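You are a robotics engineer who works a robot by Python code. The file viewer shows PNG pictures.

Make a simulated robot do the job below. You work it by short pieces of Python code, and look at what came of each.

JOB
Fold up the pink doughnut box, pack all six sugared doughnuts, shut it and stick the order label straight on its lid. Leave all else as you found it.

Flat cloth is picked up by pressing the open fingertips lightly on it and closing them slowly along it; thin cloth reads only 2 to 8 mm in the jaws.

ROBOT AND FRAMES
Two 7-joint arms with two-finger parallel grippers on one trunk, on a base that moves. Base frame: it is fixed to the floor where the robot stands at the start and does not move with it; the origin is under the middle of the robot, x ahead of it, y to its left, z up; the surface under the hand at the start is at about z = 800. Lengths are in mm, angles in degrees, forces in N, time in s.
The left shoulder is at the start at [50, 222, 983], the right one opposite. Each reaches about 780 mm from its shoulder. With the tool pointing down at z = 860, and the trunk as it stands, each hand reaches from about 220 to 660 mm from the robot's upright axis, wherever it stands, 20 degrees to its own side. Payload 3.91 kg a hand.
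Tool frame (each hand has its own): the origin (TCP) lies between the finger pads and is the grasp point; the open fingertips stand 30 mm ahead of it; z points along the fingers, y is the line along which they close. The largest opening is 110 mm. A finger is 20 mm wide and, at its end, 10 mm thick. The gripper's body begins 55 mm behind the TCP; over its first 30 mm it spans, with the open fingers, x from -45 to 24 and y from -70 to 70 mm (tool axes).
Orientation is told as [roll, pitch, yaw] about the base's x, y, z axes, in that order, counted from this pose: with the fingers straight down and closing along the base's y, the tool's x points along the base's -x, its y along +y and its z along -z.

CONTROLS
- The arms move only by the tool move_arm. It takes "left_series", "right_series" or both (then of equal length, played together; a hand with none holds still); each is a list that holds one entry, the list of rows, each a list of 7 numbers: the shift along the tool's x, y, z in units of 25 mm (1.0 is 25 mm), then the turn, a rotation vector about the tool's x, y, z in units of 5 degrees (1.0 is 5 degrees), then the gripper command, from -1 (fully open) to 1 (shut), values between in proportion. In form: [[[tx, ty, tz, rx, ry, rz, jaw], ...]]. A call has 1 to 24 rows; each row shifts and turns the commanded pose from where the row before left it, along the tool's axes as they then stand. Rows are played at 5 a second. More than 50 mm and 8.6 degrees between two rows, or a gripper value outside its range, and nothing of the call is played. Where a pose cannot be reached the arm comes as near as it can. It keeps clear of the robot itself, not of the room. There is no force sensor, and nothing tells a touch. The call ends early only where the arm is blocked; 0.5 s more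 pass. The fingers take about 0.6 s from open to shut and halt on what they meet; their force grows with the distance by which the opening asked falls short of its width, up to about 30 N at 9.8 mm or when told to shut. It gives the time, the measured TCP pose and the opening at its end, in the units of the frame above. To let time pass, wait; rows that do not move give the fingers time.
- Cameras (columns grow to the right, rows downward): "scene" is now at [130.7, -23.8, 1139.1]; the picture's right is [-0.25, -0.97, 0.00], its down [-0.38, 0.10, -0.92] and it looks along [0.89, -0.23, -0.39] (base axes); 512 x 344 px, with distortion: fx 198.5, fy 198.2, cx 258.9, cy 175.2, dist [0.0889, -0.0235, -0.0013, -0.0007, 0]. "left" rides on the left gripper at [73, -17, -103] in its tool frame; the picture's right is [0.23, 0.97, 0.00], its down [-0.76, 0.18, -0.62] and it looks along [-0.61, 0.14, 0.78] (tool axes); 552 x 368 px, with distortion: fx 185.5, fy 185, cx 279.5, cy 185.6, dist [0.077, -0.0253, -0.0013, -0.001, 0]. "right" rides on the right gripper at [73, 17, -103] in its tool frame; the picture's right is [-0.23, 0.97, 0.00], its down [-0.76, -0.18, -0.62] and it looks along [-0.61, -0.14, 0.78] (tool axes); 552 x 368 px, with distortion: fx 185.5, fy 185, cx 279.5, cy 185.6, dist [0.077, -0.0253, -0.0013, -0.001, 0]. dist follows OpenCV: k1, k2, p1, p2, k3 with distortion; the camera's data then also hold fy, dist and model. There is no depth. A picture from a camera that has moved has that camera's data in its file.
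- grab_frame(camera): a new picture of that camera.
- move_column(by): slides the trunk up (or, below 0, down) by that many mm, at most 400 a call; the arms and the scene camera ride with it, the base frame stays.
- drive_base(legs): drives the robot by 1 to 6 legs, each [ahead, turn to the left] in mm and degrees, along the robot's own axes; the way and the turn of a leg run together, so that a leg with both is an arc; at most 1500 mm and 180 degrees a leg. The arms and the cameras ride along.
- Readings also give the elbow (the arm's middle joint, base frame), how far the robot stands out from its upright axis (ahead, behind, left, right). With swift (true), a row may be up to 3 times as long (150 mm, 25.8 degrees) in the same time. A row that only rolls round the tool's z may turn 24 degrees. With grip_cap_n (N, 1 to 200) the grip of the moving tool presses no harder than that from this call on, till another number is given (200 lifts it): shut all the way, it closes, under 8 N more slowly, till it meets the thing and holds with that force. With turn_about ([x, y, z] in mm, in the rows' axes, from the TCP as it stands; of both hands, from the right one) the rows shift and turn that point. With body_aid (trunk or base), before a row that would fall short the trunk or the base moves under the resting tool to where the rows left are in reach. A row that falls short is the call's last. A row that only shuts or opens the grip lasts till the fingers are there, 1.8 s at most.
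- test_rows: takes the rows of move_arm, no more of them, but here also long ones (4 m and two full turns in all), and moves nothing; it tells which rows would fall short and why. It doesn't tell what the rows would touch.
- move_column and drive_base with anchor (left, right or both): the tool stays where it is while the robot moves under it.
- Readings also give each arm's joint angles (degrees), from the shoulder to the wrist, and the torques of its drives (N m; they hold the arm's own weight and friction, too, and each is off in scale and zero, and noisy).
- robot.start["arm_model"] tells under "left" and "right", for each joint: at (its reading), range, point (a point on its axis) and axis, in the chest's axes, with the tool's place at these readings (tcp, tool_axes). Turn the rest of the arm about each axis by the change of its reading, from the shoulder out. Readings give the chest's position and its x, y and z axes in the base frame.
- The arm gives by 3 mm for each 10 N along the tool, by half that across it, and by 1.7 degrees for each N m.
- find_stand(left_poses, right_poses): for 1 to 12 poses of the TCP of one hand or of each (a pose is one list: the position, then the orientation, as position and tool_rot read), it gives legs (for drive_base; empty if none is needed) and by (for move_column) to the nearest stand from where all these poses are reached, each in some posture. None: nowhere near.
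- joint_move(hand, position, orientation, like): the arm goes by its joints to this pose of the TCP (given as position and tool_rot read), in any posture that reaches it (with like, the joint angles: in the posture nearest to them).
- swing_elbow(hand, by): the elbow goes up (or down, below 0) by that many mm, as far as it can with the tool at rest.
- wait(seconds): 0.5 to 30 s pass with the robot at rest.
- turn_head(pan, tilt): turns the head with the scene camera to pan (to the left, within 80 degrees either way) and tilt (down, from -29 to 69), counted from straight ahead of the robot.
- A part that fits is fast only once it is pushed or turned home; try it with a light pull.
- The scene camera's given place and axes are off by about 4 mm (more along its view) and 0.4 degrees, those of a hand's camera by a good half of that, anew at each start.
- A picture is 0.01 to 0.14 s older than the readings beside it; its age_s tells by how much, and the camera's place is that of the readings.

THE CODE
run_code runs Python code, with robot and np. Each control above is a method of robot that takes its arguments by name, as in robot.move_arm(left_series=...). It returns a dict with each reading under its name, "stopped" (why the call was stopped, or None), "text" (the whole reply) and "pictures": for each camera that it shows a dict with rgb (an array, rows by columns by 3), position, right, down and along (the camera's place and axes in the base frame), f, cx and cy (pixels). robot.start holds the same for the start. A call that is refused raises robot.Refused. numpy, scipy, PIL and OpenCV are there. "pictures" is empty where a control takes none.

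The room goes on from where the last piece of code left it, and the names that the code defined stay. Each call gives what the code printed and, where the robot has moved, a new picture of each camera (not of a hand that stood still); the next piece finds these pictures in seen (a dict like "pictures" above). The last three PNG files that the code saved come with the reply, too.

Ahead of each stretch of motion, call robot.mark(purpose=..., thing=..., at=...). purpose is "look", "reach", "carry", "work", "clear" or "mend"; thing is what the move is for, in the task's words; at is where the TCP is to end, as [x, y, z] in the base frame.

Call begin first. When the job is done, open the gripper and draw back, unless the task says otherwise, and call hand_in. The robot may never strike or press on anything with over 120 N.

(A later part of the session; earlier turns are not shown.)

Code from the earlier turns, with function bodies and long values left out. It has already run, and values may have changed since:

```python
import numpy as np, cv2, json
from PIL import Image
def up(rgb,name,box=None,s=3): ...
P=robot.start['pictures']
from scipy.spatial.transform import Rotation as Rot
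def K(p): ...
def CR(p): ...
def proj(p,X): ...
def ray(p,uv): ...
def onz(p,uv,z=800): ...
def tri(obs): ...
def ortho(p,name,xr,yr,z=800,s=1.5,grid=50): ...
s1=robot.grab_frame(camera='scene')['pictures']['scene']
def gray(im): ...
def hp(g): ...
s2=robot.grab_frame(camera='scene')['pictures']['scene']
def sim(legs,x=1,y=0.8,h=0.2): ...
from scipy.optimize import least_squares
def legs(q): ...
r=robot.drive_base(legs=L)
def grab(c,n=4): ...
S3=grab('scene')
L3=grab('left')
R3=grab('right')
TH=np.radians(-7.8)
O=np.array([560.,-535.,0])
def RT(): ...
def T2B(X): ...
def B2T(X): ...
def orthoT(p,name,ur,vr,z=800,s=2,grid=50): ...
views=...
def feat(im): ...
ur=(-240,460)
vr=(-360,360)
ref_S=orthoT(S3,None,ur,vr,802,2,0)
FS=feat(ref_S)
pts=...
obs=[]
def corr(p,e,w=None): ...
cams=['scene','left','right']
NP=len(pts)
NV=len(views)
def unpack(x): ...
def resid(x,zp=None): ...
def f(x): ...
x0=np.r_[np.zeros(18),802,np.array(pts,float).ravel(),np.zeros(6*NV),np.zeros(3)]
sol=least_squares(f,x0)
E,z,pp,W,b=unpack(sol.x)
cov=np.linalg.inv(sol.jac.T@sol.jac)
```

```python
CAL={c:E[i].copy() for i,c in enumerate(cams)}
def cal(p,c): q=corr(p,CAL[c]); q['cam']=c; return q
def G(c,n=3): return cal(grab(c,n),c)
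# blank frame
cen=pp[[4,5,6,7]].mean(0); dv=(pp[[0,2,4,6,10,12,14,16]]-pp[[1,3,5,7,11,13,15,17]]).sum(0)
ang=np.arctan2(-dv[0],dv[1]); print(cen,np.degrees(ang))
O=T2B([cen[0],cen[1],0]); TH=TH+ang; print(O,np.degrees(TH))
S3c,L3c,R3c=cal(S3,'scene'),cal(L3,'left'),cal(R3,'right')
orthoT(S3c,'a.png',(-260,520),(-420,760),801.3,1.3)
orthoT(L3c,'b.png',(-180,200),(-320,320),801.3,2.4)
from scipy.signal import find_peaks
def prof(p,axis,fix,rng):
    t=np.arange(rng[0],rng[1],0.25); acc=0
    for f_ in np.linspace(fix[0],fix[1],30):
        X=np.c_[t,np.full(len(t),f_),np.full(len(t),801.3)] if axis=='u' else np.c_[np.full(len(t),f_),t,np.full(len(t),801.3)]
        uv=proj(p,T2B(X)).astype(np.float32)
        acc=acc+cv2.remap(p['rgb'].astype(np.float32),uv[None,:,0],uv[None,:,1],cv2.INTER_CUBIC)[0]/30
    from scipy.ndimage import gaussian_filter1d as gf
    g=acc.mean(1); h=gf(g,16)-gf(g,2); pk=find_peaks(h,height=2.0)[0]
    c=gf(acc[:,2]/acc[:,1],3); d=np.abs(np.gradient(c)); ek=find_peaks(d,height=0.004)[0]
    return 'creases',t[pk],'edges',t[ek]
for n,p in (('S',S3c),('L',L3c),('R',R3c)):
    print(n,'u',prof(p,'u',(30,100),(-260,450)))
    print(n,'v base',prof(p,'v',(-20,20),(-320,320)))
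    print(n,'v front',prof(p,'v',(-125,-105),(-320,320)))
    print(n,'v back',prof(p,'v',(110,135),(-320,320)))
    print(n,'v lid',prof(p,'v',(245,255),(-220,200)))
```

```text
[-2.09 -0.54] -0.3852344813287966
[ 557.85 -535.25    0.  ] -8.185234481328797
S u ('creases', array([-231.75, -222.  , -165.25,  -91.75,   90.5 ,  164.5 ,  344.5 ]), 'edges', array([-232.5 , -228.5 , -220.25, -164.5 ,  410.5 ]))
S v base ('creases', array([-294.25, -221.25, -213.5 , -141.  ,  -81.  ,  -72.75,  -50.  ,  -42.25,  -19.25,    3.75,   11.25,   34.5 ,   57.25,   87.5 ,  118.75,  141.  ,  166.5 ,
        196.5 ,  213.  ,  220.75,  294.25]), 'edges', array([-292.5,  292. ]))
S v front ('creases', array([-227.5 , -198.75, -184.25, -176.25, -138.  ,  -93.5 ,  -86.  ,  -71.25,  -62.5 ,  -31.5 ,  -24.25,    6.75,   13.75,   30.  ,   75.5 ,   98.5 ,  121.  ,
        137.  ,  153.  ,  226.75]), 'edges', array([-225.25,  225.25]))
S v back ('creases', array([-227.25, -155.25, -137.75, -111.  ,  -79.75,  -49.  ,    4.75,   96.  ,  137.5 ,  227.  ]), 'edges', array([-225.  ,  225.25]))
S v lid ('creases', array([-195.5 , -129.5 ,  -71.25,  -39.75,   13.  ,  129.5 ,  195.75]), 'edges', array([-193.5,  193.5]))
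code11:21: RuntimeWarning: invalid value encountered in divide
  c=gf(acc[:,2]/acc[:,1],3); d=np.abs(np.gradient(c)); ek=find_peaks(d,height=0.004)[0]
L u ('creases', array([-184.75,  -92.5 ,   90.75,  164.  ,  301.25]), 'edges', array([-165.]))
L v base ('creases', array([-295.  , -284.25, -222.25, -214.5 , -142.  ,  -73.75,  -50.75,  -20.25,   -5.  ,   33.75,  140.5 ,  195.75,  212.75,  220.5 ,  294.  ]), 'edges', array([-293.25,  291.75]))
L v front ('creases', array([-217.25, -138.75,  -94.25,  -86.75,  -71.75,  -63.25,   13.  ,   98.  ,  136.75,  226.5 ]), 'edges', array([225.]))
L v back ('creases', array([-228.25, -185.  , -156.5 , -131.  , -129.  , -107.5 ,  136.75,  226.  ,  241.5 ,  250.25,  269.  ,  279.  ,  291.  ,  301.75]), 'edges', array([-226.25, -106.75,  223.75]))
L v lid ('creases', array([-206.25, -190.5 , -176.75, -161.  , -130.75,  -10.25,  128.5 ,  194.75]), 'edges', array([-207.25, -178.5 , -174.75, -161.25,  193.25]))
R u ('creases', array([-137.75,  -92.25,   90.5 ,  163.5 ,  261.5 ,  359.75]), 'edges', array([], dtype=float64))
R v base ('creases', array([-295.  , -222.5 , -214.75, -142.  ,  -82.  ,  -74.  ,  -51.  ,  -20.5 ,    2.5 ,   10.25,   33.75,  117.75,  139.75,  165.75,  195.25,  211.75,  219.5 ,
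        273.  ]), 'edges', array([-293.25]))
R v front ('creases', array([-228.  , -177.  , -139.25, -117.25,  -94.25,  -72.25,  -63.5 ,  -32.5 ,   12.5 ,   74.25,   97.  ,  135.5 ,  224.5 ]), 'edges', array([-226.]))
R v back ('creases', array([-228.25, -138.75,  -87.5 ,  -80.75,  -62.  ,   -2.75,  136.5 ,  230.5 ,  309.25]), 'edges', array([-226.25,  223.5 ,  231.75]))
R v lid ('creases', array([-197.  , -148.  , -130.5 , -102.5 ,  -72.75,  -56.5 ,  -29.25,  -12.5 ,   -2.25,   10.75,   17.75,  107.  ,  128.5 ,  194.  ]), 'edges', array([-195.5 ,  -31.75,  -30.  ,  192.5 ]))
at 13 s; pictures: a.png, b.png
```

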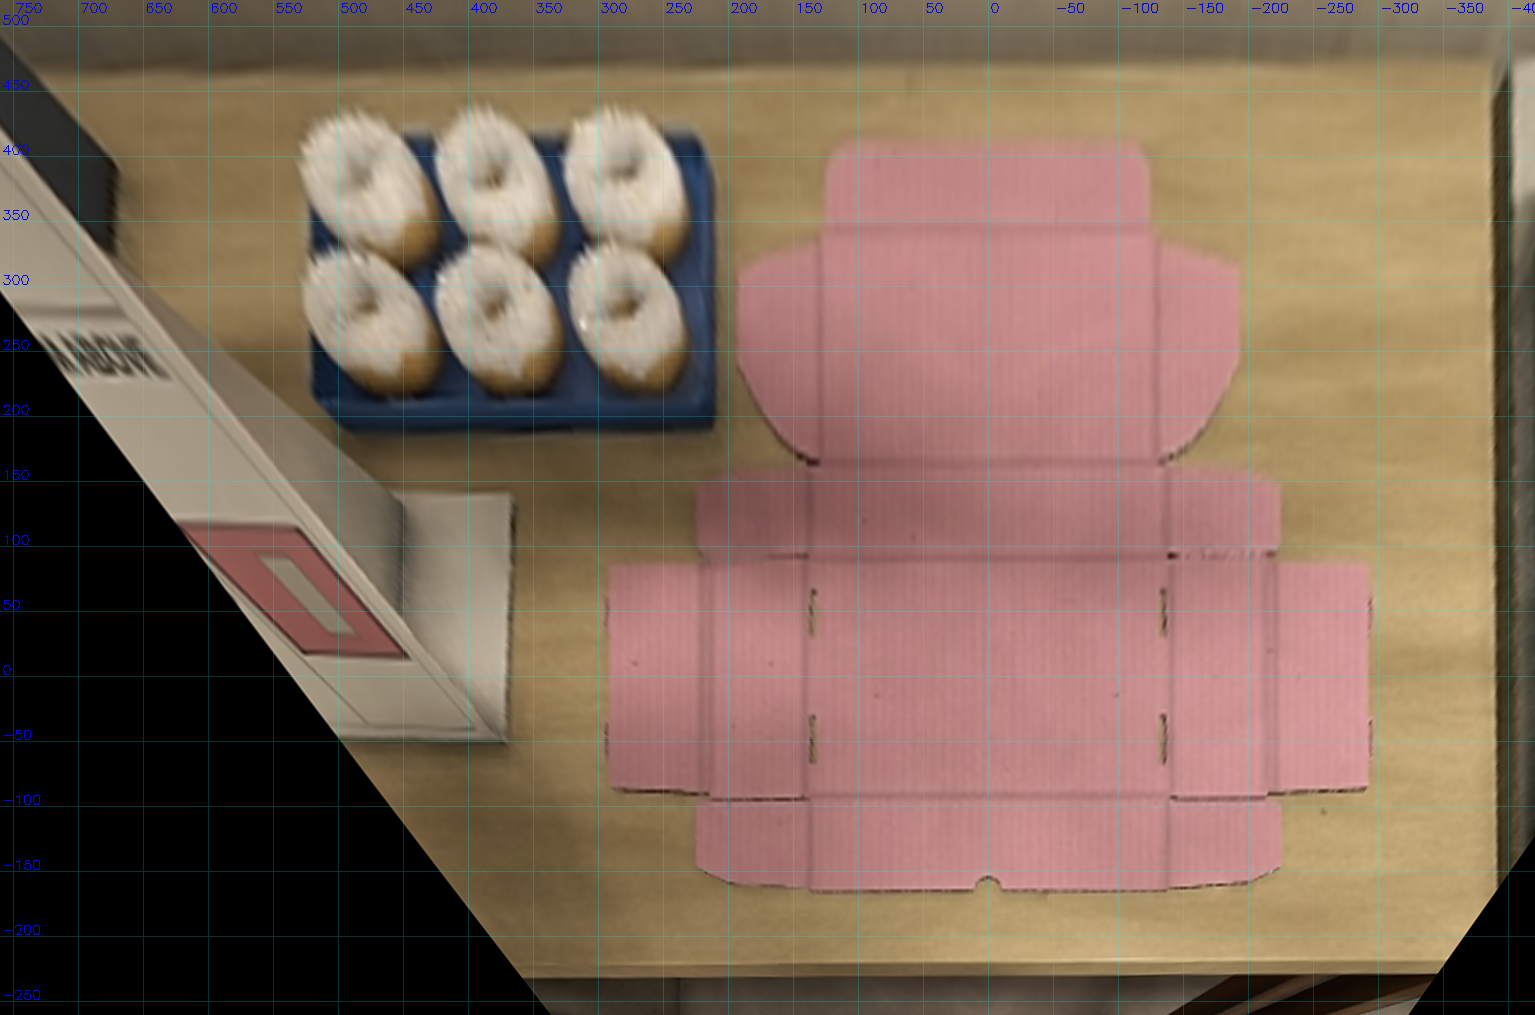

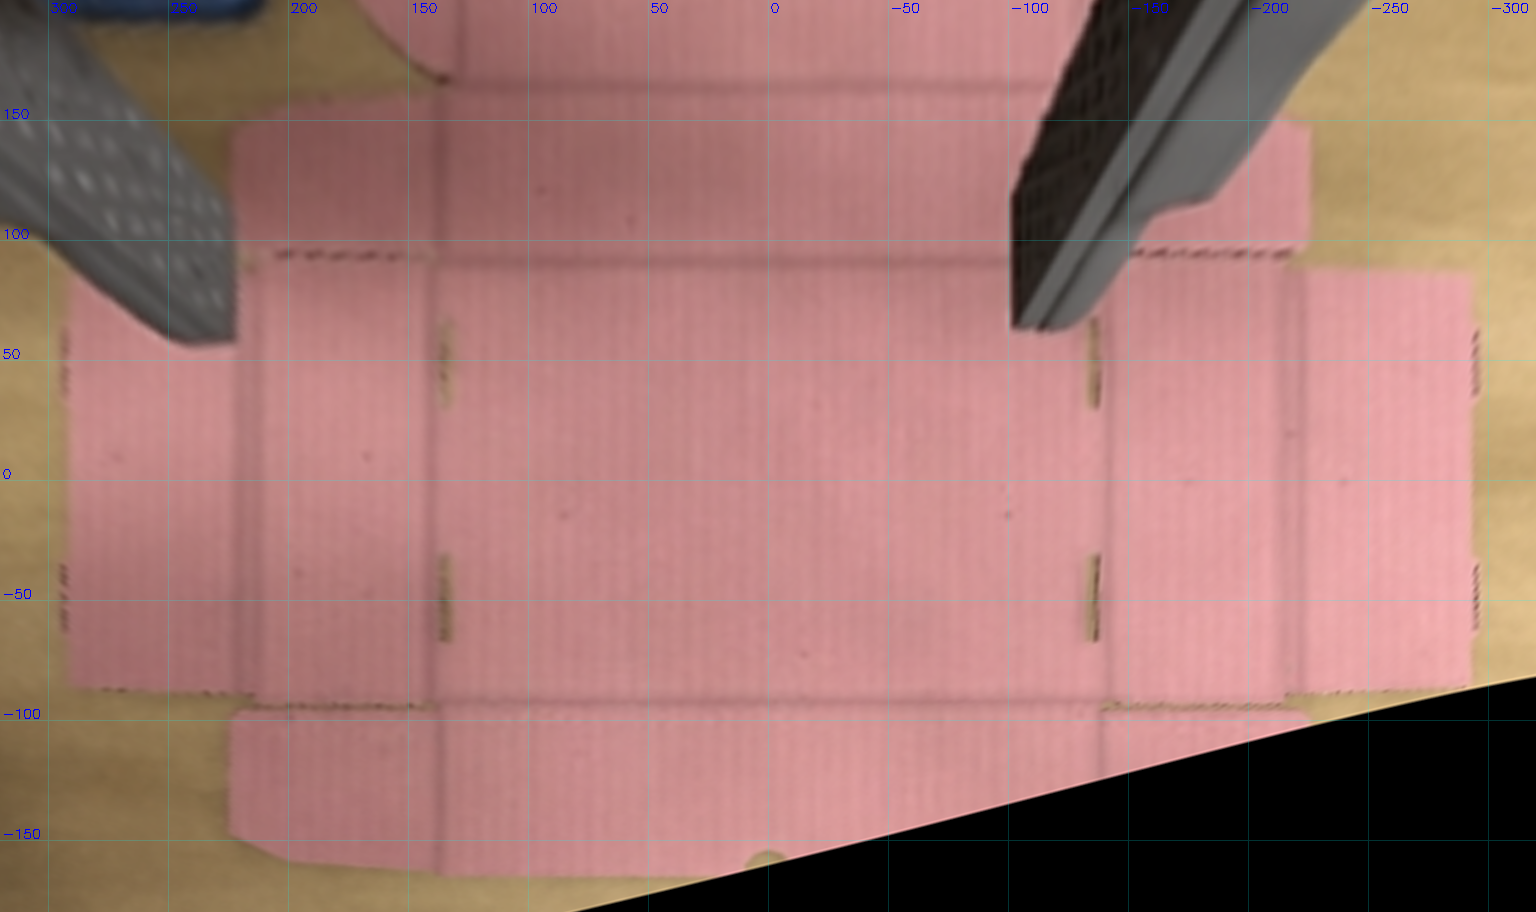

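```python
from scipy.spatial.transform import Slerp
R0=np.diag([-1.,1,-1])
def rpy(a): return Rot.from_euler('xyz',a,degrees=True).as_matrix()@R0
def torpy(R): return Rot.from_matrix(R@R0).as_euler('xyz',degrees=True)
def rot(ax,d): 
    ax={'u':[1,0,0],'v':[0,1,0],'z':[0,0,1]}.get(ax) if isinstance(ax,str) else ax
    ax=np.array(ax,float); return Rot.from_rotvec(np.radians(d)*ax/np.linalg.norm(ax)).as_matrix()
def ori(yaw=0,pitch=0,roll=0): return rpy([roll,pitch,yaw])
last=r
def meas(h,rr=None):
    rr=rr or last; return B2T(rr[h+'_position']),RT().T@rpy(rr[h+'_tool_rot']),rr[h+'_width']
CMD={h:list(meas(h)) for h in('left','right')}
AM=robot.start['arm_model']
def fk(h,q):
    m=AM[h]; R=np.eye(3); t=np.zeros(3); pts=[]
    for i in range(7):
        pts.append(R@np.array(m['point'][i])+t)
        Ri=rot(m['axis'][i],q[i]-m['at'][i]); p=np.array(m['point'][i]); t=t+R@(p-Ri@p); R=R@Ri
    return R@np.array(m['tcp'])+t,R@np.array(m['tool_axes']).T,np.array(pts)
def chestT(dz=0,du=0):
    return B2T(last['chest position'])+[du,0,dz],rot('z',last['robot x, y, heading'][2]-np.degrees(TH))
def ik(h,p,R,q0=None,dz=0,du=0,wm=0.02,wq=0.0):
    c,Rc=chestT(dz,du); pl=Rc.T@(np.array(p)-c); Rl=Rc.T@R; rg=np.array(AM[h]['range'])
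    q0=np.clip(np.array(last[h+'_joint angles'] if q0 is None else q0,float),rg[:,0]+.1,rg[:,1]-.1)
    mid=rg.mean(1); hw=(rg[:,1]-rg[:,0])/2
    def f(q):
        a,b,_=fk(h,q); return np.r_[a-pl,np.degrees(Rot.from_matrix(b@Rl.T).as_rotvec())*3,wm*50*((q-mid)/hw)**3,wq*(q-q0)]
    s=least_squares(f,q0,bounds=(rg[:,0],rg[:,1]),max_nfev=60); q=s.x
    return q,np.linalg.norm(s.fun[:6]),np.min(np.minimum(q-rg[:,0],rg[:,1]-q)),fk(h,q)[2]@Rc.T+c
def w2j(w): return float(np.clip(1-w/55.,-1,1))
def rows_from(h,poses,start=None):
    p,R,_=start or CMD[h]; out=[]
    for p2,R2,w in poses:
        out.append([float(x) for x in np.r_[R.T@(np.array(p2)-p)/25,np.degrees(Rot.from_matrix(R.T@R2).as_rotvec())/5,w2j(w)]]); p,R=np.array(p2,float),R2
    return out
def path(start,wps,n=None,v=40,wv=7.5,ease=True,blend=0.):
    # poses along way points (p,R,w), eased; blend rounds the corners
    W=[start]+list(wps); W=[(np.array(a,float),b,c) for a,b,c in W]
    d=[max(np.linalg.norm(W[i+1][0]-W[i][0])/v,np.degrees(Rot.from_matrix(W[i][1].T@W[i+1][1]).magnitude())/wv,abs(W[i+1][2]-W[i][2])/45,1e-3) for i in range(len(W)-1)]
    s=np.r_[0,np.cumsum(d)]; L=s[-1]
    if n is None: n=int(np.ceil(L+(1.6 if ease else 0)))
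    if ease and n>2:
        wt=np.ones(n); wt[0]=wt[-1]=0.4
        if n>5: wt[1]=wt[-2]=0.8
    else: wt=np.ones(n)
    t=np.minimum(np.cumsum(wt)/wt.sum()*L,L)
    sl=Slerp(s,Rot.from_matrix([a[1] for a in W])); Pp=np.array([a[0] for a in W])
    def pos(x): return np.array([np.interp(x,s,Pp[:,k]) for k in range(3)])
    out=[]
    for x in t:
        b=min(blend,x,L-x); p=np.mean([pos(y) for y in np.linspace(x-b,x+b,9)],0)
        out.append((p,sl(x).as_matrix(),float(np.interp(x,s,[a[2] for a in W]))))
    return out
def status():
    for h in('left','right'):
        p,R,w=meas(h); c=CMD[h]
        print(h,'p',p.round(1),'rpy',torpy(R).round(1),'w',w,'| meas-cmd',(p-c[0]).round(1),np.degrees(Rot.from_matrix(R@c[1].T).as_rotvec()).round(1),'q',np.round(last[h+'_joint angles']).astype(int),'elb',B2T(last[h+'_elbow']).round(0))
    print('t',last['time_s'],'chest',B2T(last['chest position']).round(0),'stopped',last['stopped'])
LOG=[]
def play(left=None,right=None,quiet=False,**kw):
    global last
    S={h:list(x) for h,x in(('left',left),('right',right)) if x}
    n=max(len(x) for x in S.values())
    for h in S: S[h]+= [S[h][-1]]*(n-len(S[h]))
    k=int(np.ceil(n/24)); m=int(np.ceil(n/k))
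    for i in range(0,n,m):
        a={h+'_series':[rows_from(h,S[h][i:i+m])] for h in S}
        last=robot.move_arm(**a,**kw); LOG.append({k_:v_ for k_,v_ in last.items() if k_!='pictures'})
        for h in S: CMD[h]=list(S[h][i:i+m][-1])
        if last['stopped']:
            print('STOPPED',last['stopped']); print(last['text']); status(); return False
    if not quiet: status()
    return True
def test(left=None,right=None,step=None):
    S={h:list(x) for h,x in(('left',left),('right',right)) if x}
    n=max(len(x) for x in S.values())
    for h in S: S[h]+= [S[h][-1]]*(n-len(S[h]))
    step=step or int(np.ceil(n/24)); idx=list(range(n-1,-1,-step))[::-1]
    t=robot.test_rows(**{h+'_series':[rows_from(h,[S[h][i] for i in idx])] for h in S}); print(t['text']); return t
def mark(purpose,thing,p): robot.mark(purpose=purpose,thing=thing,at=[float(round(x,1)) for x in T2B(p)])
def tip(pt,R,w,y=0,x=0,z=30):
    # TCP pose which puts the tool point (x,y,z) at pt
    return (np.array(pt,float)-R@np.array([x,y,z],float),R,w)
status()
for h in('left','right'):
    a,b,_=fk(h,last[h+'_joint angles']); c,Rc=chestT(); print(Rc@a+c)
# finger shape
S0=cal(P['scene'],'scene')
im=np.array(Image.fromarray(P['scene']['rgb']).crop((300,0,460,150)).resize((1280,1200),Image.LANCZOS))
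pr=np.array(robot.start['right_position']);Rr=rpy(robot.start['right_tool_rot'])
def dbox(im,p,pr,Rr,lo,hi,o,s,col):
    import itertools
    C=np.array(list(itertools.product(*zip(lo,hi))),float); uv=(proj(p,C@Rr.T+pr)+.5-o)*s
    for i in range(8):
        for j in range(i):
            if bin(i^j).count('1')==1: cv2.line(im,tuple(uv[i].astype(int).tolist()),tuple(uv[j].astype(int).tolist()),col,1)
for lo,hi in(((-10,55,0),(10,65,30)),((-10,-65,0),(10,-55,30)),((-45,-70,-85),(24,70,-55))): dbox(im,S0,pr,Rr,lo,hi,np.array([300,0]),8,(255,255,0))
Image.fromarray(im).save('a.png')
up(P['left']['rgb'],'b.png',(320,140,440,260),9)
```

```text
left p [ -52.5   26.6 1080.6] rpy [ 0.  -0.1  0.8] w 110.0 | meas-cmd [0. 0. 0.] [0. 0. 0.] q [ 121   12  -78   73  -64  115 -110] elb [-155.  263. 1140.]
right p [ -78.6 -230.8 1108.8] rpy [0.  0.  0.9] w 110.0 | meas-cmd [0. 0. 0.] [0. 0. 0.] q [ -17  145   46   87  -38  103 -145] elb [-309. -385. 1218.]
t 12.7 chest [-455.   -5.  983.] stopped None
[ -52.26   27.98 1081.06]
[ -79.71 -231.46 1108.62]
at 13 s; pictures: a.png, b.png
```

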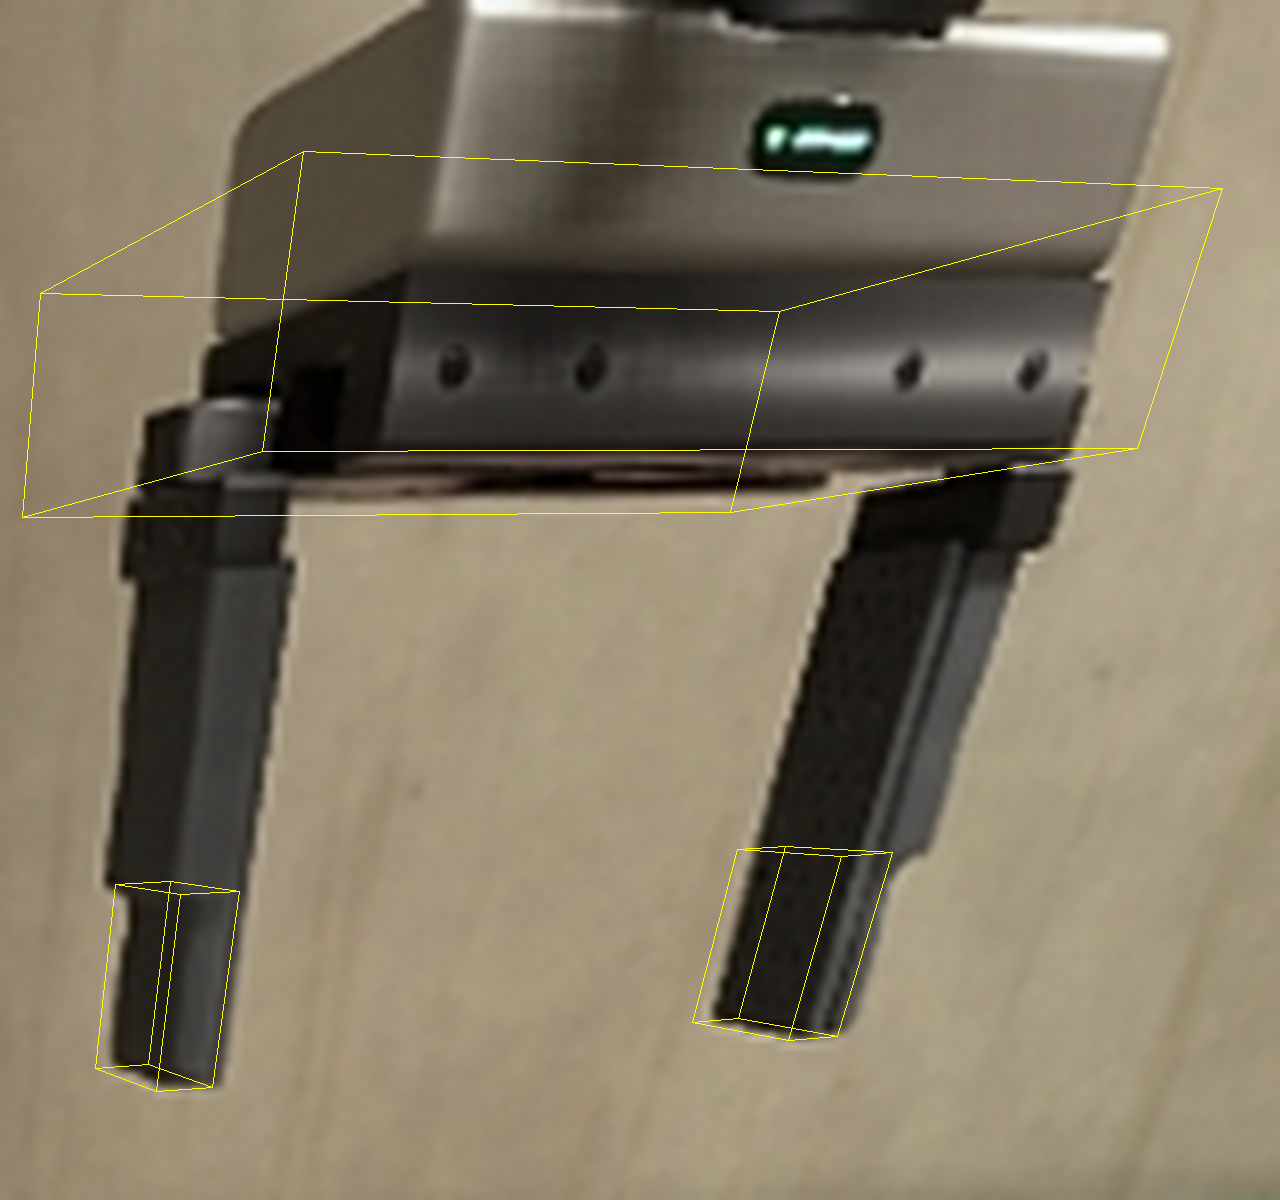

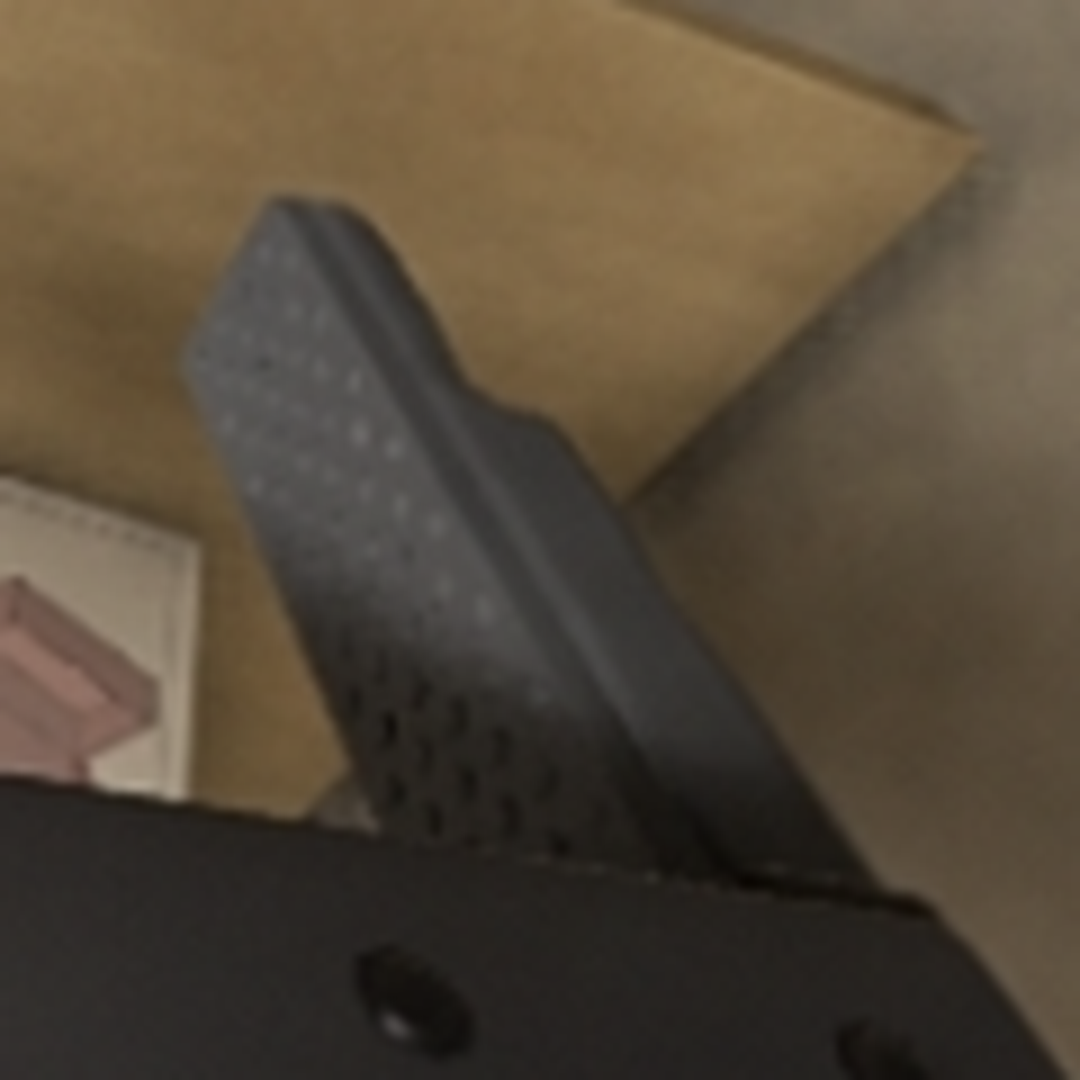

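```python
cands=[('right',tip([-165,-45,800],ori(90),60,y=30),'front start'),('right',tip([-65,-45,845],ori(90),60,y=30),'front end'),
('left',tip([20,10,801],ori(-90,-25),0),'hold'),('left',tip([20,10,801],ori(-60,-25),0),'hold'),
('right',tip([120,-226,800],ori(0),60,y=-30),'rear ear'),('left',tip([120,226,800],ori(0),60,y=30),'rear ear'),
('right',tip([0,-293,800],ori(0),60,y=-30),'side'),('left',tip([0,293,800],ori(0),60,y=30),'side'),
('right',tip([0,-135,820],ori(0),0),'side in'),('left',tip([250,265,805],ori(0),90),'donut1'),('left',tip([350,460,805],ori(0,-25),90),'donut6')]
for dz in (0,80,160,240):
    print('dz',dz)
    for h,(p,R,w),n in cands:
        q,e,m,pt=ik(h,p,R,dz=dz); print(' ',h,n,q.round(0),round(e,1),round(m,0),pt[3].round(0))
```

```text
dz 0
  right front start [ -66.  147.   75.  130.  -80.   70. -172.] 33.8 0.0 [-160. -369. 1084.]
  right front end [ -66.  147.   79.  118.  -83.   74. -172.] 67.7 0.0 [-161. -369. 1085.]
  left hold [ 120.   24. -126.  110.  -90.   33. -172.] 67.6 0.0 [-163.  326. 1113.]
  left hold [  94.   30.  -91.  101.  -91.   65. -169.] 0.0 3.0 [-143.  354.  999.]
  right rear ear [ -66.  147.   57.   77.  -66.   70. -144.] 31.5 0.0 [-159. -371. 1078.]
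  left rear ear [  99.   25.  -99.   59.  -80.   89. -148.] 0.0 24.0 [-135.  331. 1021.]
  right side [ -51.  135.   43.  100.  -66.   70. -140.] 0.0 12.0 [-220. -426. 1110.]
  left side [ 103.   53. -100.   99.  -83.   89. -136.] 0.0 26.0 [-222.  448. 1022.]
  right side in [ -65.  147.   67.   97.  -70.   80. -121.] 0.0 0.0 [-161. -370. 1086.]
  left donut1 [  94.   11.  -93.   17.  -90.   81. -172.] 52.0 0.0 [-113.  259. 1002.]
  left donut6 [  91.   27. -103.   21.  -90.   43. -172.] 96.6 0.0 [-135.  338.  983.]
dz 80
  right front start [ -66.  147.   58.  132.  -91.   53. -172.] 49.7 0.0 [-159. -371. 1159.]
  right front end [ -66.  147.   64.  121.  -92.   58. -172.] 68.5 0.0 [-159. -370. 1160.]
  left hold [ 121.   10. -147.  106.  -91.    8. -172.] 54.2 0.0 [-148.  263. 1201.]
  left hold [  89.   29. -100.  100.  -98.   55. -168.] 0.0 4.0 [-141.  350. 1054.]
  right rear ear [ -66.  147.   45.   83.  -64.   52. -143.] 49.3 0.0 [-159. -374. 1154.]
  left rear ear [  89.   25.  -97.   59.  -87.   83. -148.] 0.0 24.0 [-133.  332. 1055.]
  right side [ -59.  137.   38.  100.  -71.   59. -138.] 0.0 7.0 [-196. -417. 1165.]
  left side [  90.   53.  -98.   98.  -91.   82. -136.] 0.0 33.0 [-218.  448. 1059.]
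  right side in [ -66.  147.   55.  102.  -74.   62. -120.] 14.0 0.0 [-159. -372. 1157.]
  left donut1 [  87.   11.  -94.   16.  -90.   73. -172.] 52.0 0.0 [-113.  257. 1044.]
  left donut6 [  83.   26. -103.   20.  -90.   37. -172.] 100.1 0.0 [-135.  333. 1027.]
dz 160
  right front start [ -66.  147.   43.  131. -102.   37. -172.] 82.2 0.0 [-159. -374. 1234.]
  right front end [ -66.  147.   49.  122. -102.   42. -172.] 83.8 0.0 [-159. -373. 1236.]
  left hold [ 108.    9. -147.   98.  -97.    8. -172.] 44.3 0.0 [-122.  258. 1218.]
  left hold [  84.   26. -109.   95. -104.   44. -167.] 0.0 5.0 [-136.  335. 1107.]
  right rear ear [ -66.  147.   34.   90.  -65.   35. -141.] 82.4 0.0 [-160. -376. 1232.]
  left rear ear [  79.   23.  -95.   53.  -92.   76. -150.] 0.0 22.0 [-133.  318. 1088.]
  right side [ -66.  147.   27.   96.  -67.   42. -139.] 0.0 0.0 [-161. -379. 1230.]
  left side [  78.   51.  -96.   94.  -99.   75. -136.] 0.0 36.0 [-214.  440. 1098.]
  right side in [ -66.  147.   41.  107.  -79.   43. -118.] 44.3 0.0 [-159. -374. 1234.]
  left donut1 [  79.   10.  -95.   15.  -90.   65. -172.] 58.9 0.0 [-117.  253. 1086.]
  left donut6 [  76.   24. -103.   17.  -90.   30. -172.] 111.3 0.0 [-139.  325. 1072.]
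dz 240
  right front start [ -66.  147.   31.  129. -110.   25. -172.] 129.7 0.0 [-160. -377. 1311.]
  right front end [ -66.  147.   37.  121. -109.   29. -172.] 118.1 0.0 [-159. -375. 1313.]
  left hold [  95.    8. -147.   87. -103.    7. -172.] 40.0 0.0 [-112.  251. 1230.]
  left hold [  77.   21. -116.   85. -107.   35. -167.] 0.0 5.0 [-134.  312. 1151.]
  right rear ear [ -66.  147.   25.   94.  -69.   23. -138.] 129.8 0.0 [-160. -378. 1310.]
  left rear ear [  70.   16.  -93.   38.  -95.   70. -157.] 0.0 15.0 [-135.  284. 1122.]
  right side [ -66.  147.   16.  102.  -72.   22. -134.] 54.6 0.0 [-161. -381. 1308.]
  left side [  68.   47.  -96.   85. -104.   67. -138.] 0.0 34.0 [-209.  423. 1138.]
  right side in [ -66.  147.   30.  110.  -85.   27. -115.] 90.4 0.0 [-160. -377. 1311.]
  left donut1 [  72.    9.  -96.   13.  -90.   55. -172.] 73.4 0.0 [-127.  248. 1128.]
  left donut6 [  69.   22. -103.   15.  -90.   23. -172.] 131.1 0.0 [-147.  317. 1119.]
at 13 s; pictures: none, as the robot has not moved
```

```python
import itertools
def handpts(h,pose,step=8):
    p,R,w=pose; sy=-1 if h=='left' else 1
    B=[((-10,w/2,0),(10,w/2+10,30)),((-10,-w/2-10,0),(10,-w/2,30)),((-11,w/2,-60),(11,w/2+15,0)),((-11,-w/2-15,-60),(11,-w/2,0)),
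       ((-45,-57,-125),(26,57,-55)),((52,sy*17-21,-122),(92,sy*17+21,-88)),((-38,-38,-225),(38,38,-125))]
    out=[]
    for lo,hi in B:
        ax=[np.linspace(a,b,max(2,int((b-a)/step)+1)) for a,b in zip(lo,hi)]
        g=np.stack(np.meshgrid(*ax,indexing='ij'),-1).reshape(-1,3)
        g=g[((np.abs(g-lo)<1e-6)|(np.abs(g-hi)<1e-6)).any(1)]; out.append(g@R.T+p)
    return out
from scipy.spatial import cKDTree
def hh(pl,pr_): return cKDTree(np.vstack(handpts('left',pl))).query(np.vstack(handpts('right',pr_)))[0].min()
QN=np.array([100,40,-95,100,-85,90,-40.])
Rp=rot('v',-3)@ori(-90)   # pad of the near finger leads, far finger a little higher
print('tool y',Rp[:,1],'z',Rp[:,2])
W=40
ps=[tip([-170,-40,800],Rp,W,y=-W/2),tip([-70,-40,845],Rp,W,y=-W/2)]
for p in ps:
    q,e,m,pt=ik('right',p[0],p[1],QN); print(q.round(0),round(e,1),m.round(),pt[3].round())
for yaw in (45,90):
  for lean in (20,30):
    Rh=rot('u',-lean)@ori(yaw); ph=tip([45,25,801],Rh,0)
    q,e,m,pt=ik('left',ph[0],ph[1]); print(yaw,lean,Rh[:,2],q.round(0),round(e,1),m.round(),pt[3].round(),[round(hh(ph,p)) for p in ps])
# joint path of the right arm
hov=tip([-172,-45,870],Rp,W,y=-W/2); qh=ik('right',hov[0],hov[1],QN)[0]; q0=np.array(last['right_joint angles']); c,Rc=chestT()
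for t in np.linspace(0,1,9):
    a,b,pt=fk('right',q0+(qh-q0)*t); print((Rc@a+c).round(),(Rc@b)[:,2],(Rc@pt[3]+c).round())
```

```text
tool y [1.   0.   0.05] z [ 0.05  0.   -1.  ]
[ 111.   23. -101.  125.  -79.   78.   10.] 0.0 19.0 [-136. -322. 1079.]
[ 114.   22. -102.  103.  -72.   83.  -12.] 0.0 32.0 [-140. -317. 1092.]
45 20 [ 0.   -0.34 -0.94] [ 94.  25. -91.  82. -75.  74. -80.] 0.0 41.0 [-132.  328. 1002.] [80, 2]
45 30 [ 0.   -0.5  -0.87] [ 88.  30. -85.  84. -74.  70. -84.] 0.0 45.0 [-143.  354.  975.] [89, 3]
90 20 [ 0.   -0.34 -0.94] [ 94.  25. -92.  82. -75.  74. -35.] 0.0 41.0 [-132.  329. 1003.] [96, 12]
90 30 [ 0.   -0.5  -0.87] [ 88.  30. -86.  84. -73.  69. -40.] 0.0 46.0 [-143.  354.  976.] [104, 33]
[ -80. -231. 1109.] [-0. -0. -1.] [-312. -384. 1220.]
[-104. -340. 1106.] [ 0.13  0.14 -0.98] [-381. -448. 1182.]
[-122. -399. 1061.] [ 0.2   0.32 -0.93] [-418. -495. 1112.]
[-113. -395. 1002.] [ 0.2   0.51 -0.84] [-410. -520. 1035.]
[ -88. -332.  962.] [ 0.12  0.64 -0.76] [-360. -522.  976.]
[ -75. -234.  950.] [-0.01  0.67 -0.74] [-287. -500.  956.]
[ -92. -134.  949.] [-0.12  0.56 -0.82] [-214. -458.  981.]
[-128.  -64.  933.] [-0.11  0.33 -0.94] [-167. -400. 1043.]
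[-154.  -45.  901.] [ 0.05  0.   -1.  ] [-161. -332. 1124.]
at 13 s; pictures: none, as the robot has not moved
```

```python
def jmove(h,pose,like):
    global last
    last=robot.joint_move(hand=h,position=[float(x) for x in T2B(pose[0])],orientation=[float(x) for x in torpy(RT()@pose[1])],like=[float(x) for x in like])
    CMD[h]=[pose[0],pose[1],CMD[h][2]]; LOG.append({k_:v_ for k_,v_ in last.items() if k_!='pictures'}); status()
Rh=rot('u',-30)@ori(90)
holdL=tip([45,25,801.5],Rh,0,x=-9)
a=(holdL[0]+[0,10,70],Rh,0); b=(holdL[0]+[0,0,7],Rh,0)
pl=path(CMD['left'],[a,b],blend=1)+path(b,[(holdL[0]+[0,0,-1.5],Rh,0)],n=2,ease=False)
t=test(left=pl)
print(len(pl),{k:v for k,v in t.items() if k not in('text','pictures')})
```

```text
every row is in reach
18 {'stopped': None, 'every row is in reach': ''}
at 13 s; pictures: scene
```

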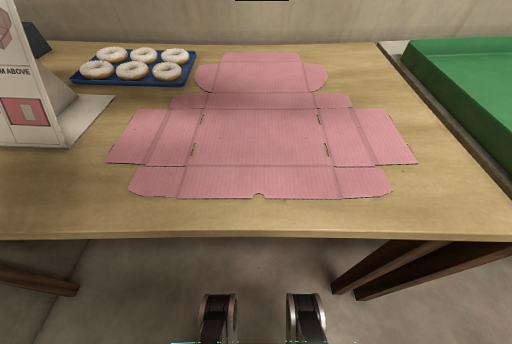

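```python
mark("reach","box floor, to hold it down",holdL[0])
play(left=pl)
Rp=rot('v',-2.5)@ori(-90); W=45
hov=tip([-174,-45,850],Rp,W,y=-W/2); qh=ik('right',hov[0],hov[1],QN)[0]
mark("reach","front wall of the box",hov[0])
jmove('right',hov,qh)
```

```text
left p [ 43.6  32.1 834.7] rpy [ 0.  29.9 90.4] w 0.0 | meas-cmd [-1.4 -0.1  4.2] [0.1 0.  0.4] q [ 101   28 -104   84  -59   60  -43] elb [-144.  344. 1031.]
right p [ -78.9 -230.4 1109.1] rpy [0.  0.  0.9] w 110.0 | meas-cmd [-0.3  0.4  0.3] [0. 0. 0.] q [ -17  145   46   87  -37  103 -145] elb [-311. -384. 1219.]
t 16.5 chest [-455.   -6.  982.] stopped None
Traceback (most recent call last):
  File "code16", line 7, in <module>
    jmove('right',hov,qh)
    ~~~~~^^^^^^^^^^^^^^^^
  File "code15", line 4, in jmove
    last=robot.joint_move(hand=h,position=[float(x) for x in T2B(pose[0])],orientation=[float(x) for x in torpy(RT()@pose[1])],like=[float(x) for x in like])
Refused: it found no way there; nothing moved
at 17 s; pictures: scene, left
```

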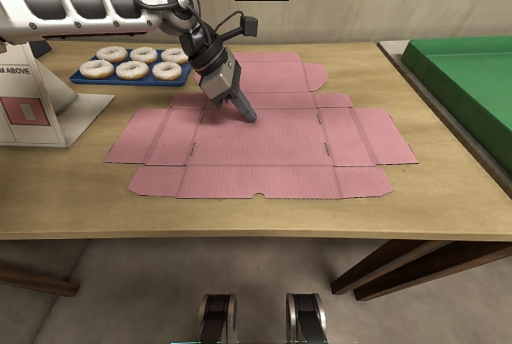

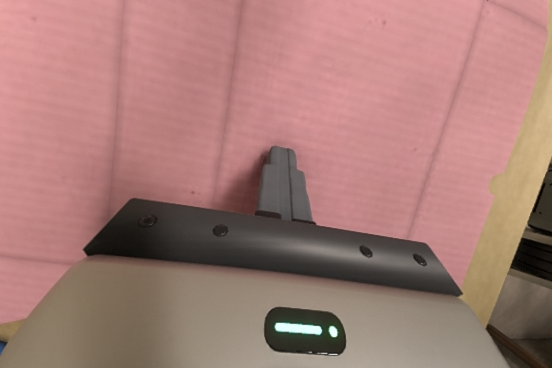

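```python
pr_=path(CMD['right'],[(hov[0]+[0,-20,50],Rp,W),hov],blend=1)
print(len(pr_)); t=test(right=pr_)
q0=np.array(last['right_joint angles']); c,Rc=chestT()
for tg in ([-150,-150,900],[-140,-250,930],[-100,-330,1000]):
  for R_ in (Rp,ori(-45)):
    qh,e,m,pt=ik('right',tg,R_,QN); dev=[]
    A=CMD['right'][0]; d=(np.array(tg)-A)/np.linalg.norm(np.array(tg)-A); zs=[]
    for t in np.linspace(0,1,21):
        a,b,pt=fk('right',q0+(qh-q0)*t); x=Rc@a+c-A; dev.append(np.linalg.norm(x-d*np.clip(x@d,0,np.linalg.norm(np.array(tg)-A)))); zs.append((Rc@a+c)[2])
    print(tg,qh.round(),round(max(dev)),round(min(zs)))
up(seen['scene']['rgb'],'a.png',(130,0,300,140),7)
```

```text
16
right hand would fall short: row 13, 14, 15, 16 (row 13: joint 2 at its end (1 is at the shoulder); short by 11.0 mm and 3.0 degrees; another posture of the arm reaches the last pose; with body_aid the robot looks for a place from which the rows are in reach)
[-150, -150, 900] [121.  48. -97. 131. -67.  88.  -8.] 205 900
[-150, -150, 900] [120.  48. -98. 130. -65.  89. -54.] 205 900
[-140, -250, 930] [124.  68. -96. 129. -66. 101. -27.] 194 930
[-140, -250, 930] [124.  67. -97. 127. -64. 101. -72.] 194 930
[-100, -330, 1000] [ 134.   69. -100.  109.  -66.  112.  -47.] 165 971
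[-100, -330, 1000] [ 135.   68. -102.  107.  -65.  113.  -92.] 165 970
at 17 s; pictures: scene, a.png
```

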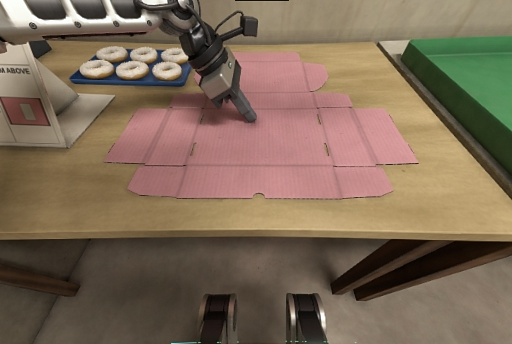

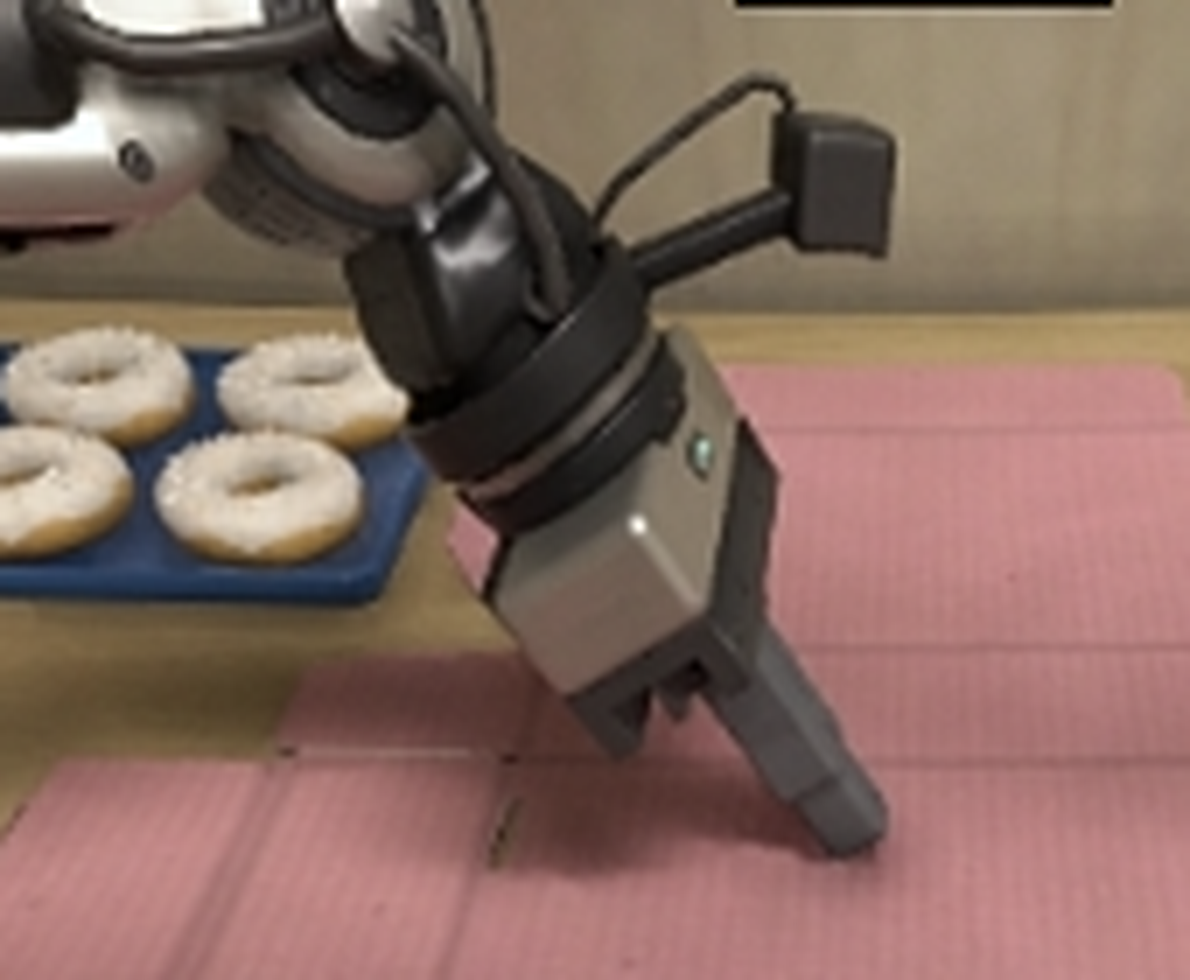

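```python
mark("reach","front wall of the box",hov[0])
ok=False
for tg in ([-135,-170,920],[-130,-220,935],[-120,-260,950],[-100,-300,970],[-100,-330,1000]):
    qh,e,m,pt=ik('right',tg,Rp,QN)
    try:
        jmove('right',(np.array(tg,float),Rp,W),qh); ok=True; print(tg); break
    except robot.Refused as ex: print(tg,ex)
if ok:
    CMD['right'][2]=110
    low=tip([-172,-45,812],Rp,W,y=-W/2)
    pr_=path(CMD['right'],[(low[0]+[0,-10,40],Rp,W),low],blend=1)
    t=test(right=pr_)
    if 'every row' in t['text']: play(right=pr_)
```

```text
left p [ 43.6  32.1 834.7] rpy [ 0.1 30.1 90.4] w 0.0 | meas-cmd [-1.4 -0.1  4.2] [-0.1  0.1  0.3] q [ 102   28 -104   84  -58   59  -44] elb [-144.  344. 1035.]
right p [-134.4 -169.8  919.2] rpy [  2.7  -0.2 -89.8] w 110.0 | meas-cmd [ 0.6  0.2 -0.8] [-0.2 -0.2  0.2] q [120  52 -94 128 -66  93 -13] elb [-222. -444. 1083.]
t 21.5 chest [-455.   -5.  983.] stopped None
[-135, -170, 920]
every row is in reach
left p [ 43.6  32.1 834.7] rpy [ 0.1 30.1 90.4] w 0.0 | meas-cmd [-1.4 -0.1  4.2] [-0.1  0.1  0.3] q [ 102   28 -104   84  -58   59  -44] elb [-144.  344. 1035.]
right p [-148.6  -44.2  843. ] rpy [  2.3  -0.2 -89.9] w 44.5 | meas-cmd [2.2 0.8 0. ] [-0.2  0.2  0.1] q [111  24 -99 124 -76  80   8] elb [-138. -327. 1084.]
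t 23.3 chest [-455.   -5.  983.] stopped None
at 23 s; pictures: scene, right
```

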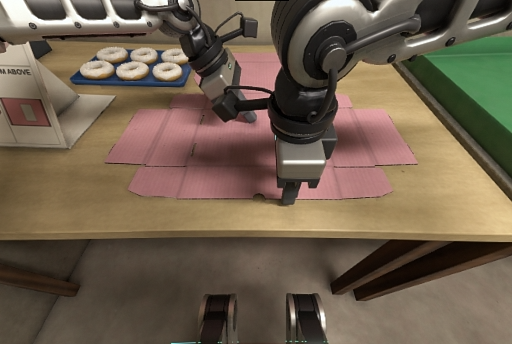

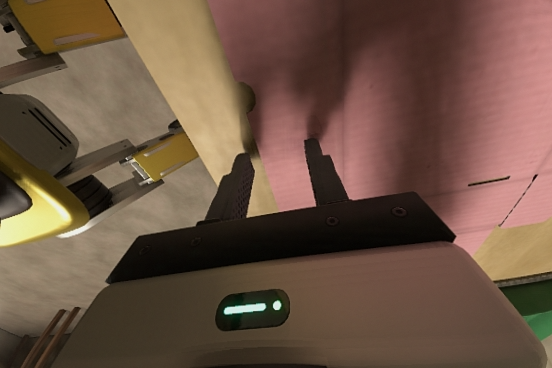

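```python
ZT=801.5
BX=dict(u=0.,v=0.,yaw=0.,z=803.,front=0.,back=0.,lid=0.,flap=0.,eFL=0.,eFR=0.,eBL=0.,eBR=0.,oL=0.,tL=0.,iL=0.,oR=0.,tR=0.,iR=0.,wL=0.,wR=0.,pitch=0.,roll=0.)
def H(axis,pt,deg):
    R=rot(axis,deg); M=np.eye(4); M[:3,:3]=R; M[:3,3]=np.array(pt,float)-R@np.array(pt,float); return M
def frames(b):
    F={}; M=np.eye(4); M[:3,:3]=rot('z',b['yaw'])@rot('v',b['pitch'])@rot('u',b['roll']); M[:3,3]=[b['u'],b['v'],b['z']]; F['base']=M
    F['front']=M@H('v',[-91.3,0,0],b['front']); F['back']=M@H('v',[91.3,0,0],-b['back'])
    F['lid']=F['back']@H('v',[164.3,0,0],-b['lid']); F['flap']=F['lid']@H('v',[344.5,0,0],-b['flap'])
    for n,s in(('L',1),('R',-1)):
        F['eF'+n]=F['front']@H('u',[0,s*137.7,0],s*b['eF'+n]); F['eB'+n]=F['back']@H('u',[0,s*137.7,0],s*b['eB'+n])
        F['o'+n]=M@H('u',[0,s*141,0],s*b['o'+n]); F['t'+n]=F['o'+n]@H('u',[0,s*213.2,0],s*b['t'+n]); F['i'+n]=F['t'+n]@H('u',[0,s*221,0],s*b['i'+n])
        F['w'+n]=F['lid']@H('u',[0,s*129.5,0],s*b['w'+n])
    return F
POLY={'base':[(-91.3,-141),(91.3,-141),(91.3,141),(-91.3,141)],
'front':[(-91.3,-137.7),(-164.5,-137.7),(-164.5,-11),(-157,-8),(-154,0),(-157,8),(-164.5,11),(-164.5,137.7),(-91.3,137.7)],
'back':[(91.3,-137.7),(164.3,-137.7),(164.3,137.7),(91.3,137.7)],'lid':[(164.3,-129.5),(344.5,-129.5),(344.5,129.5),(164.3,129.5)],
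'flap':[(344.5,-126),(392,-125),(405,-118),(410.5,-104),(410.5,104),(405,118),(392,125),(344.5,126)]}
for n,s in(('L',1),('R',-1)):
    for e_,t_ in(('F',-1),('B',1)): POLY['e'+e_+n]=[(t_*a,s*b) for a,b in[(94.8,137.7),(94.8,219),(100,225.2),(148,225.2),(158.5,201),(162.5,137.7)]]
    POLY['o'+n]=[(a,s*b) for a,b in[(-92.5,141),(-92.5,213.2),(92.5,213.2),(92.5,141)]]
    POLY['t'+n]=[(a,s*b) for a,b in[(-88.7,213.2),(-88.7,221),(88.7,221),(88.7,213.2)]]
    POLY['i'+n]=[(a,s*b) for a,b in[(-88.7,221),(-86.5,292.3),(-63,292.3),(-61,294.5),(-35,294.5),(-33,292.3),(33,292.3),(35,294.5),(61,294.5),(63,292.3),(86.5,292.3),(88.7,221)]]
    POLY['w'+n]=[(a,s*b) for a,b in[(166,129.5),(170,143),(181,159),(200,175),(225,188),(243,193.5),(314,193.5),(326,168),(336,129.5)]]
def bp(b,name,u,v,z=0): return (frames(b)[name]@np.array([u,v,z,1.]))[:3]
def bpoly(b):
    F=frames(b); return {k:(np.c_[np.array(v,float),np.zeros(len(v)),np.ones(len(v))]@F[k].T)[:,:3] for k,v in POLY.items()}
def drawline(im,p,X,o,s,col,closed=True,dots=True):
    X=np.array(X,float); n=len(X)
    for i in range(n if closed else n-1):
        a,b=X[i],X[(i+1)%n]; k=max(2,int(np.linalg.norm(b-a)/4)); uv=proj(p,T2B(np.linspace(a,b,k)))
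        for q in uv[uv[:,0]>-1e3]:
            c=(q+.5-o)*s-.5; cv2.circle(im,(int(round(c[0])),int(round(c[1]))),1,col,-1)
def show(p,name,box=None,s=None,b=None,only=None,gain=1.,lines=(),ticks=True):
    h,w=p['rgb'].shape[:2]; box=box or (0,0,w,h); s=s or min(1400/(box[2]-box[0]),1000/(box[3]-box[1]))
    im=Image.fromarray(p['rgb']).crop(box); im=np.array(im.resize((int(im.width*s),int(im.height*s)),Image.BICUBIC))
    if gain!=1: im=(255*(im/255.)**(1/gain)).astype(np.uint8)
    o=np.array(box[:2],float)
    if b:
        for k,X in bpoly(b).items():
            if only is None or k in only: drawline(im,p,X,o,s,(0,255,255))
    for X in lines: drawline(im,p,X,o,s,(255,255,0))
    if ticks:
        st=10 if s>5 else 20 if s>2.9 else 50
        for x in range(-(-box[0]//st)*st,box[2],st): c=int((x+.5-box[0])*s); cv2.line(im,(c,0),(c,7),(0,255,0),1); cv2.putText(im,str(x),(c-12,19),0,.4,(0,255,0),1)
        for y in range(-(-box[1]//st)*st,box[3],st): c=int((y+.5-box[1])*s); cv2.line(im,(0,c),(7,c),(0,255,0),1); cv2.putText(im,str(y),(9,c+4),0,.4,(0,255,0),1)
    Image.fromarray(im).save(name)
def tips(h):
    p,R,w=meas(h); return [np.array([[x,s*y,30] for x,y in((-9,w/2),(9,w/2),(9,w/2+9),(-9,w/2+9))])@R.T+p for s in(1,-1)]
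Rc_=G('right'); Sc=G('scene'); Lc=G('left')
show(Rc_,'a.png',(170,0,400,220),b=BX,gain=1.5,lines=tips('right'))
show(Sc,'b.png',(95,40,430,220),b=BX,lines=tips('right')+tips('left'))
show(Lc,'c.png',b=BX,lines=tips('left'))
```

```text
at 23 s; pictures: a.png, b.png, c.png
```

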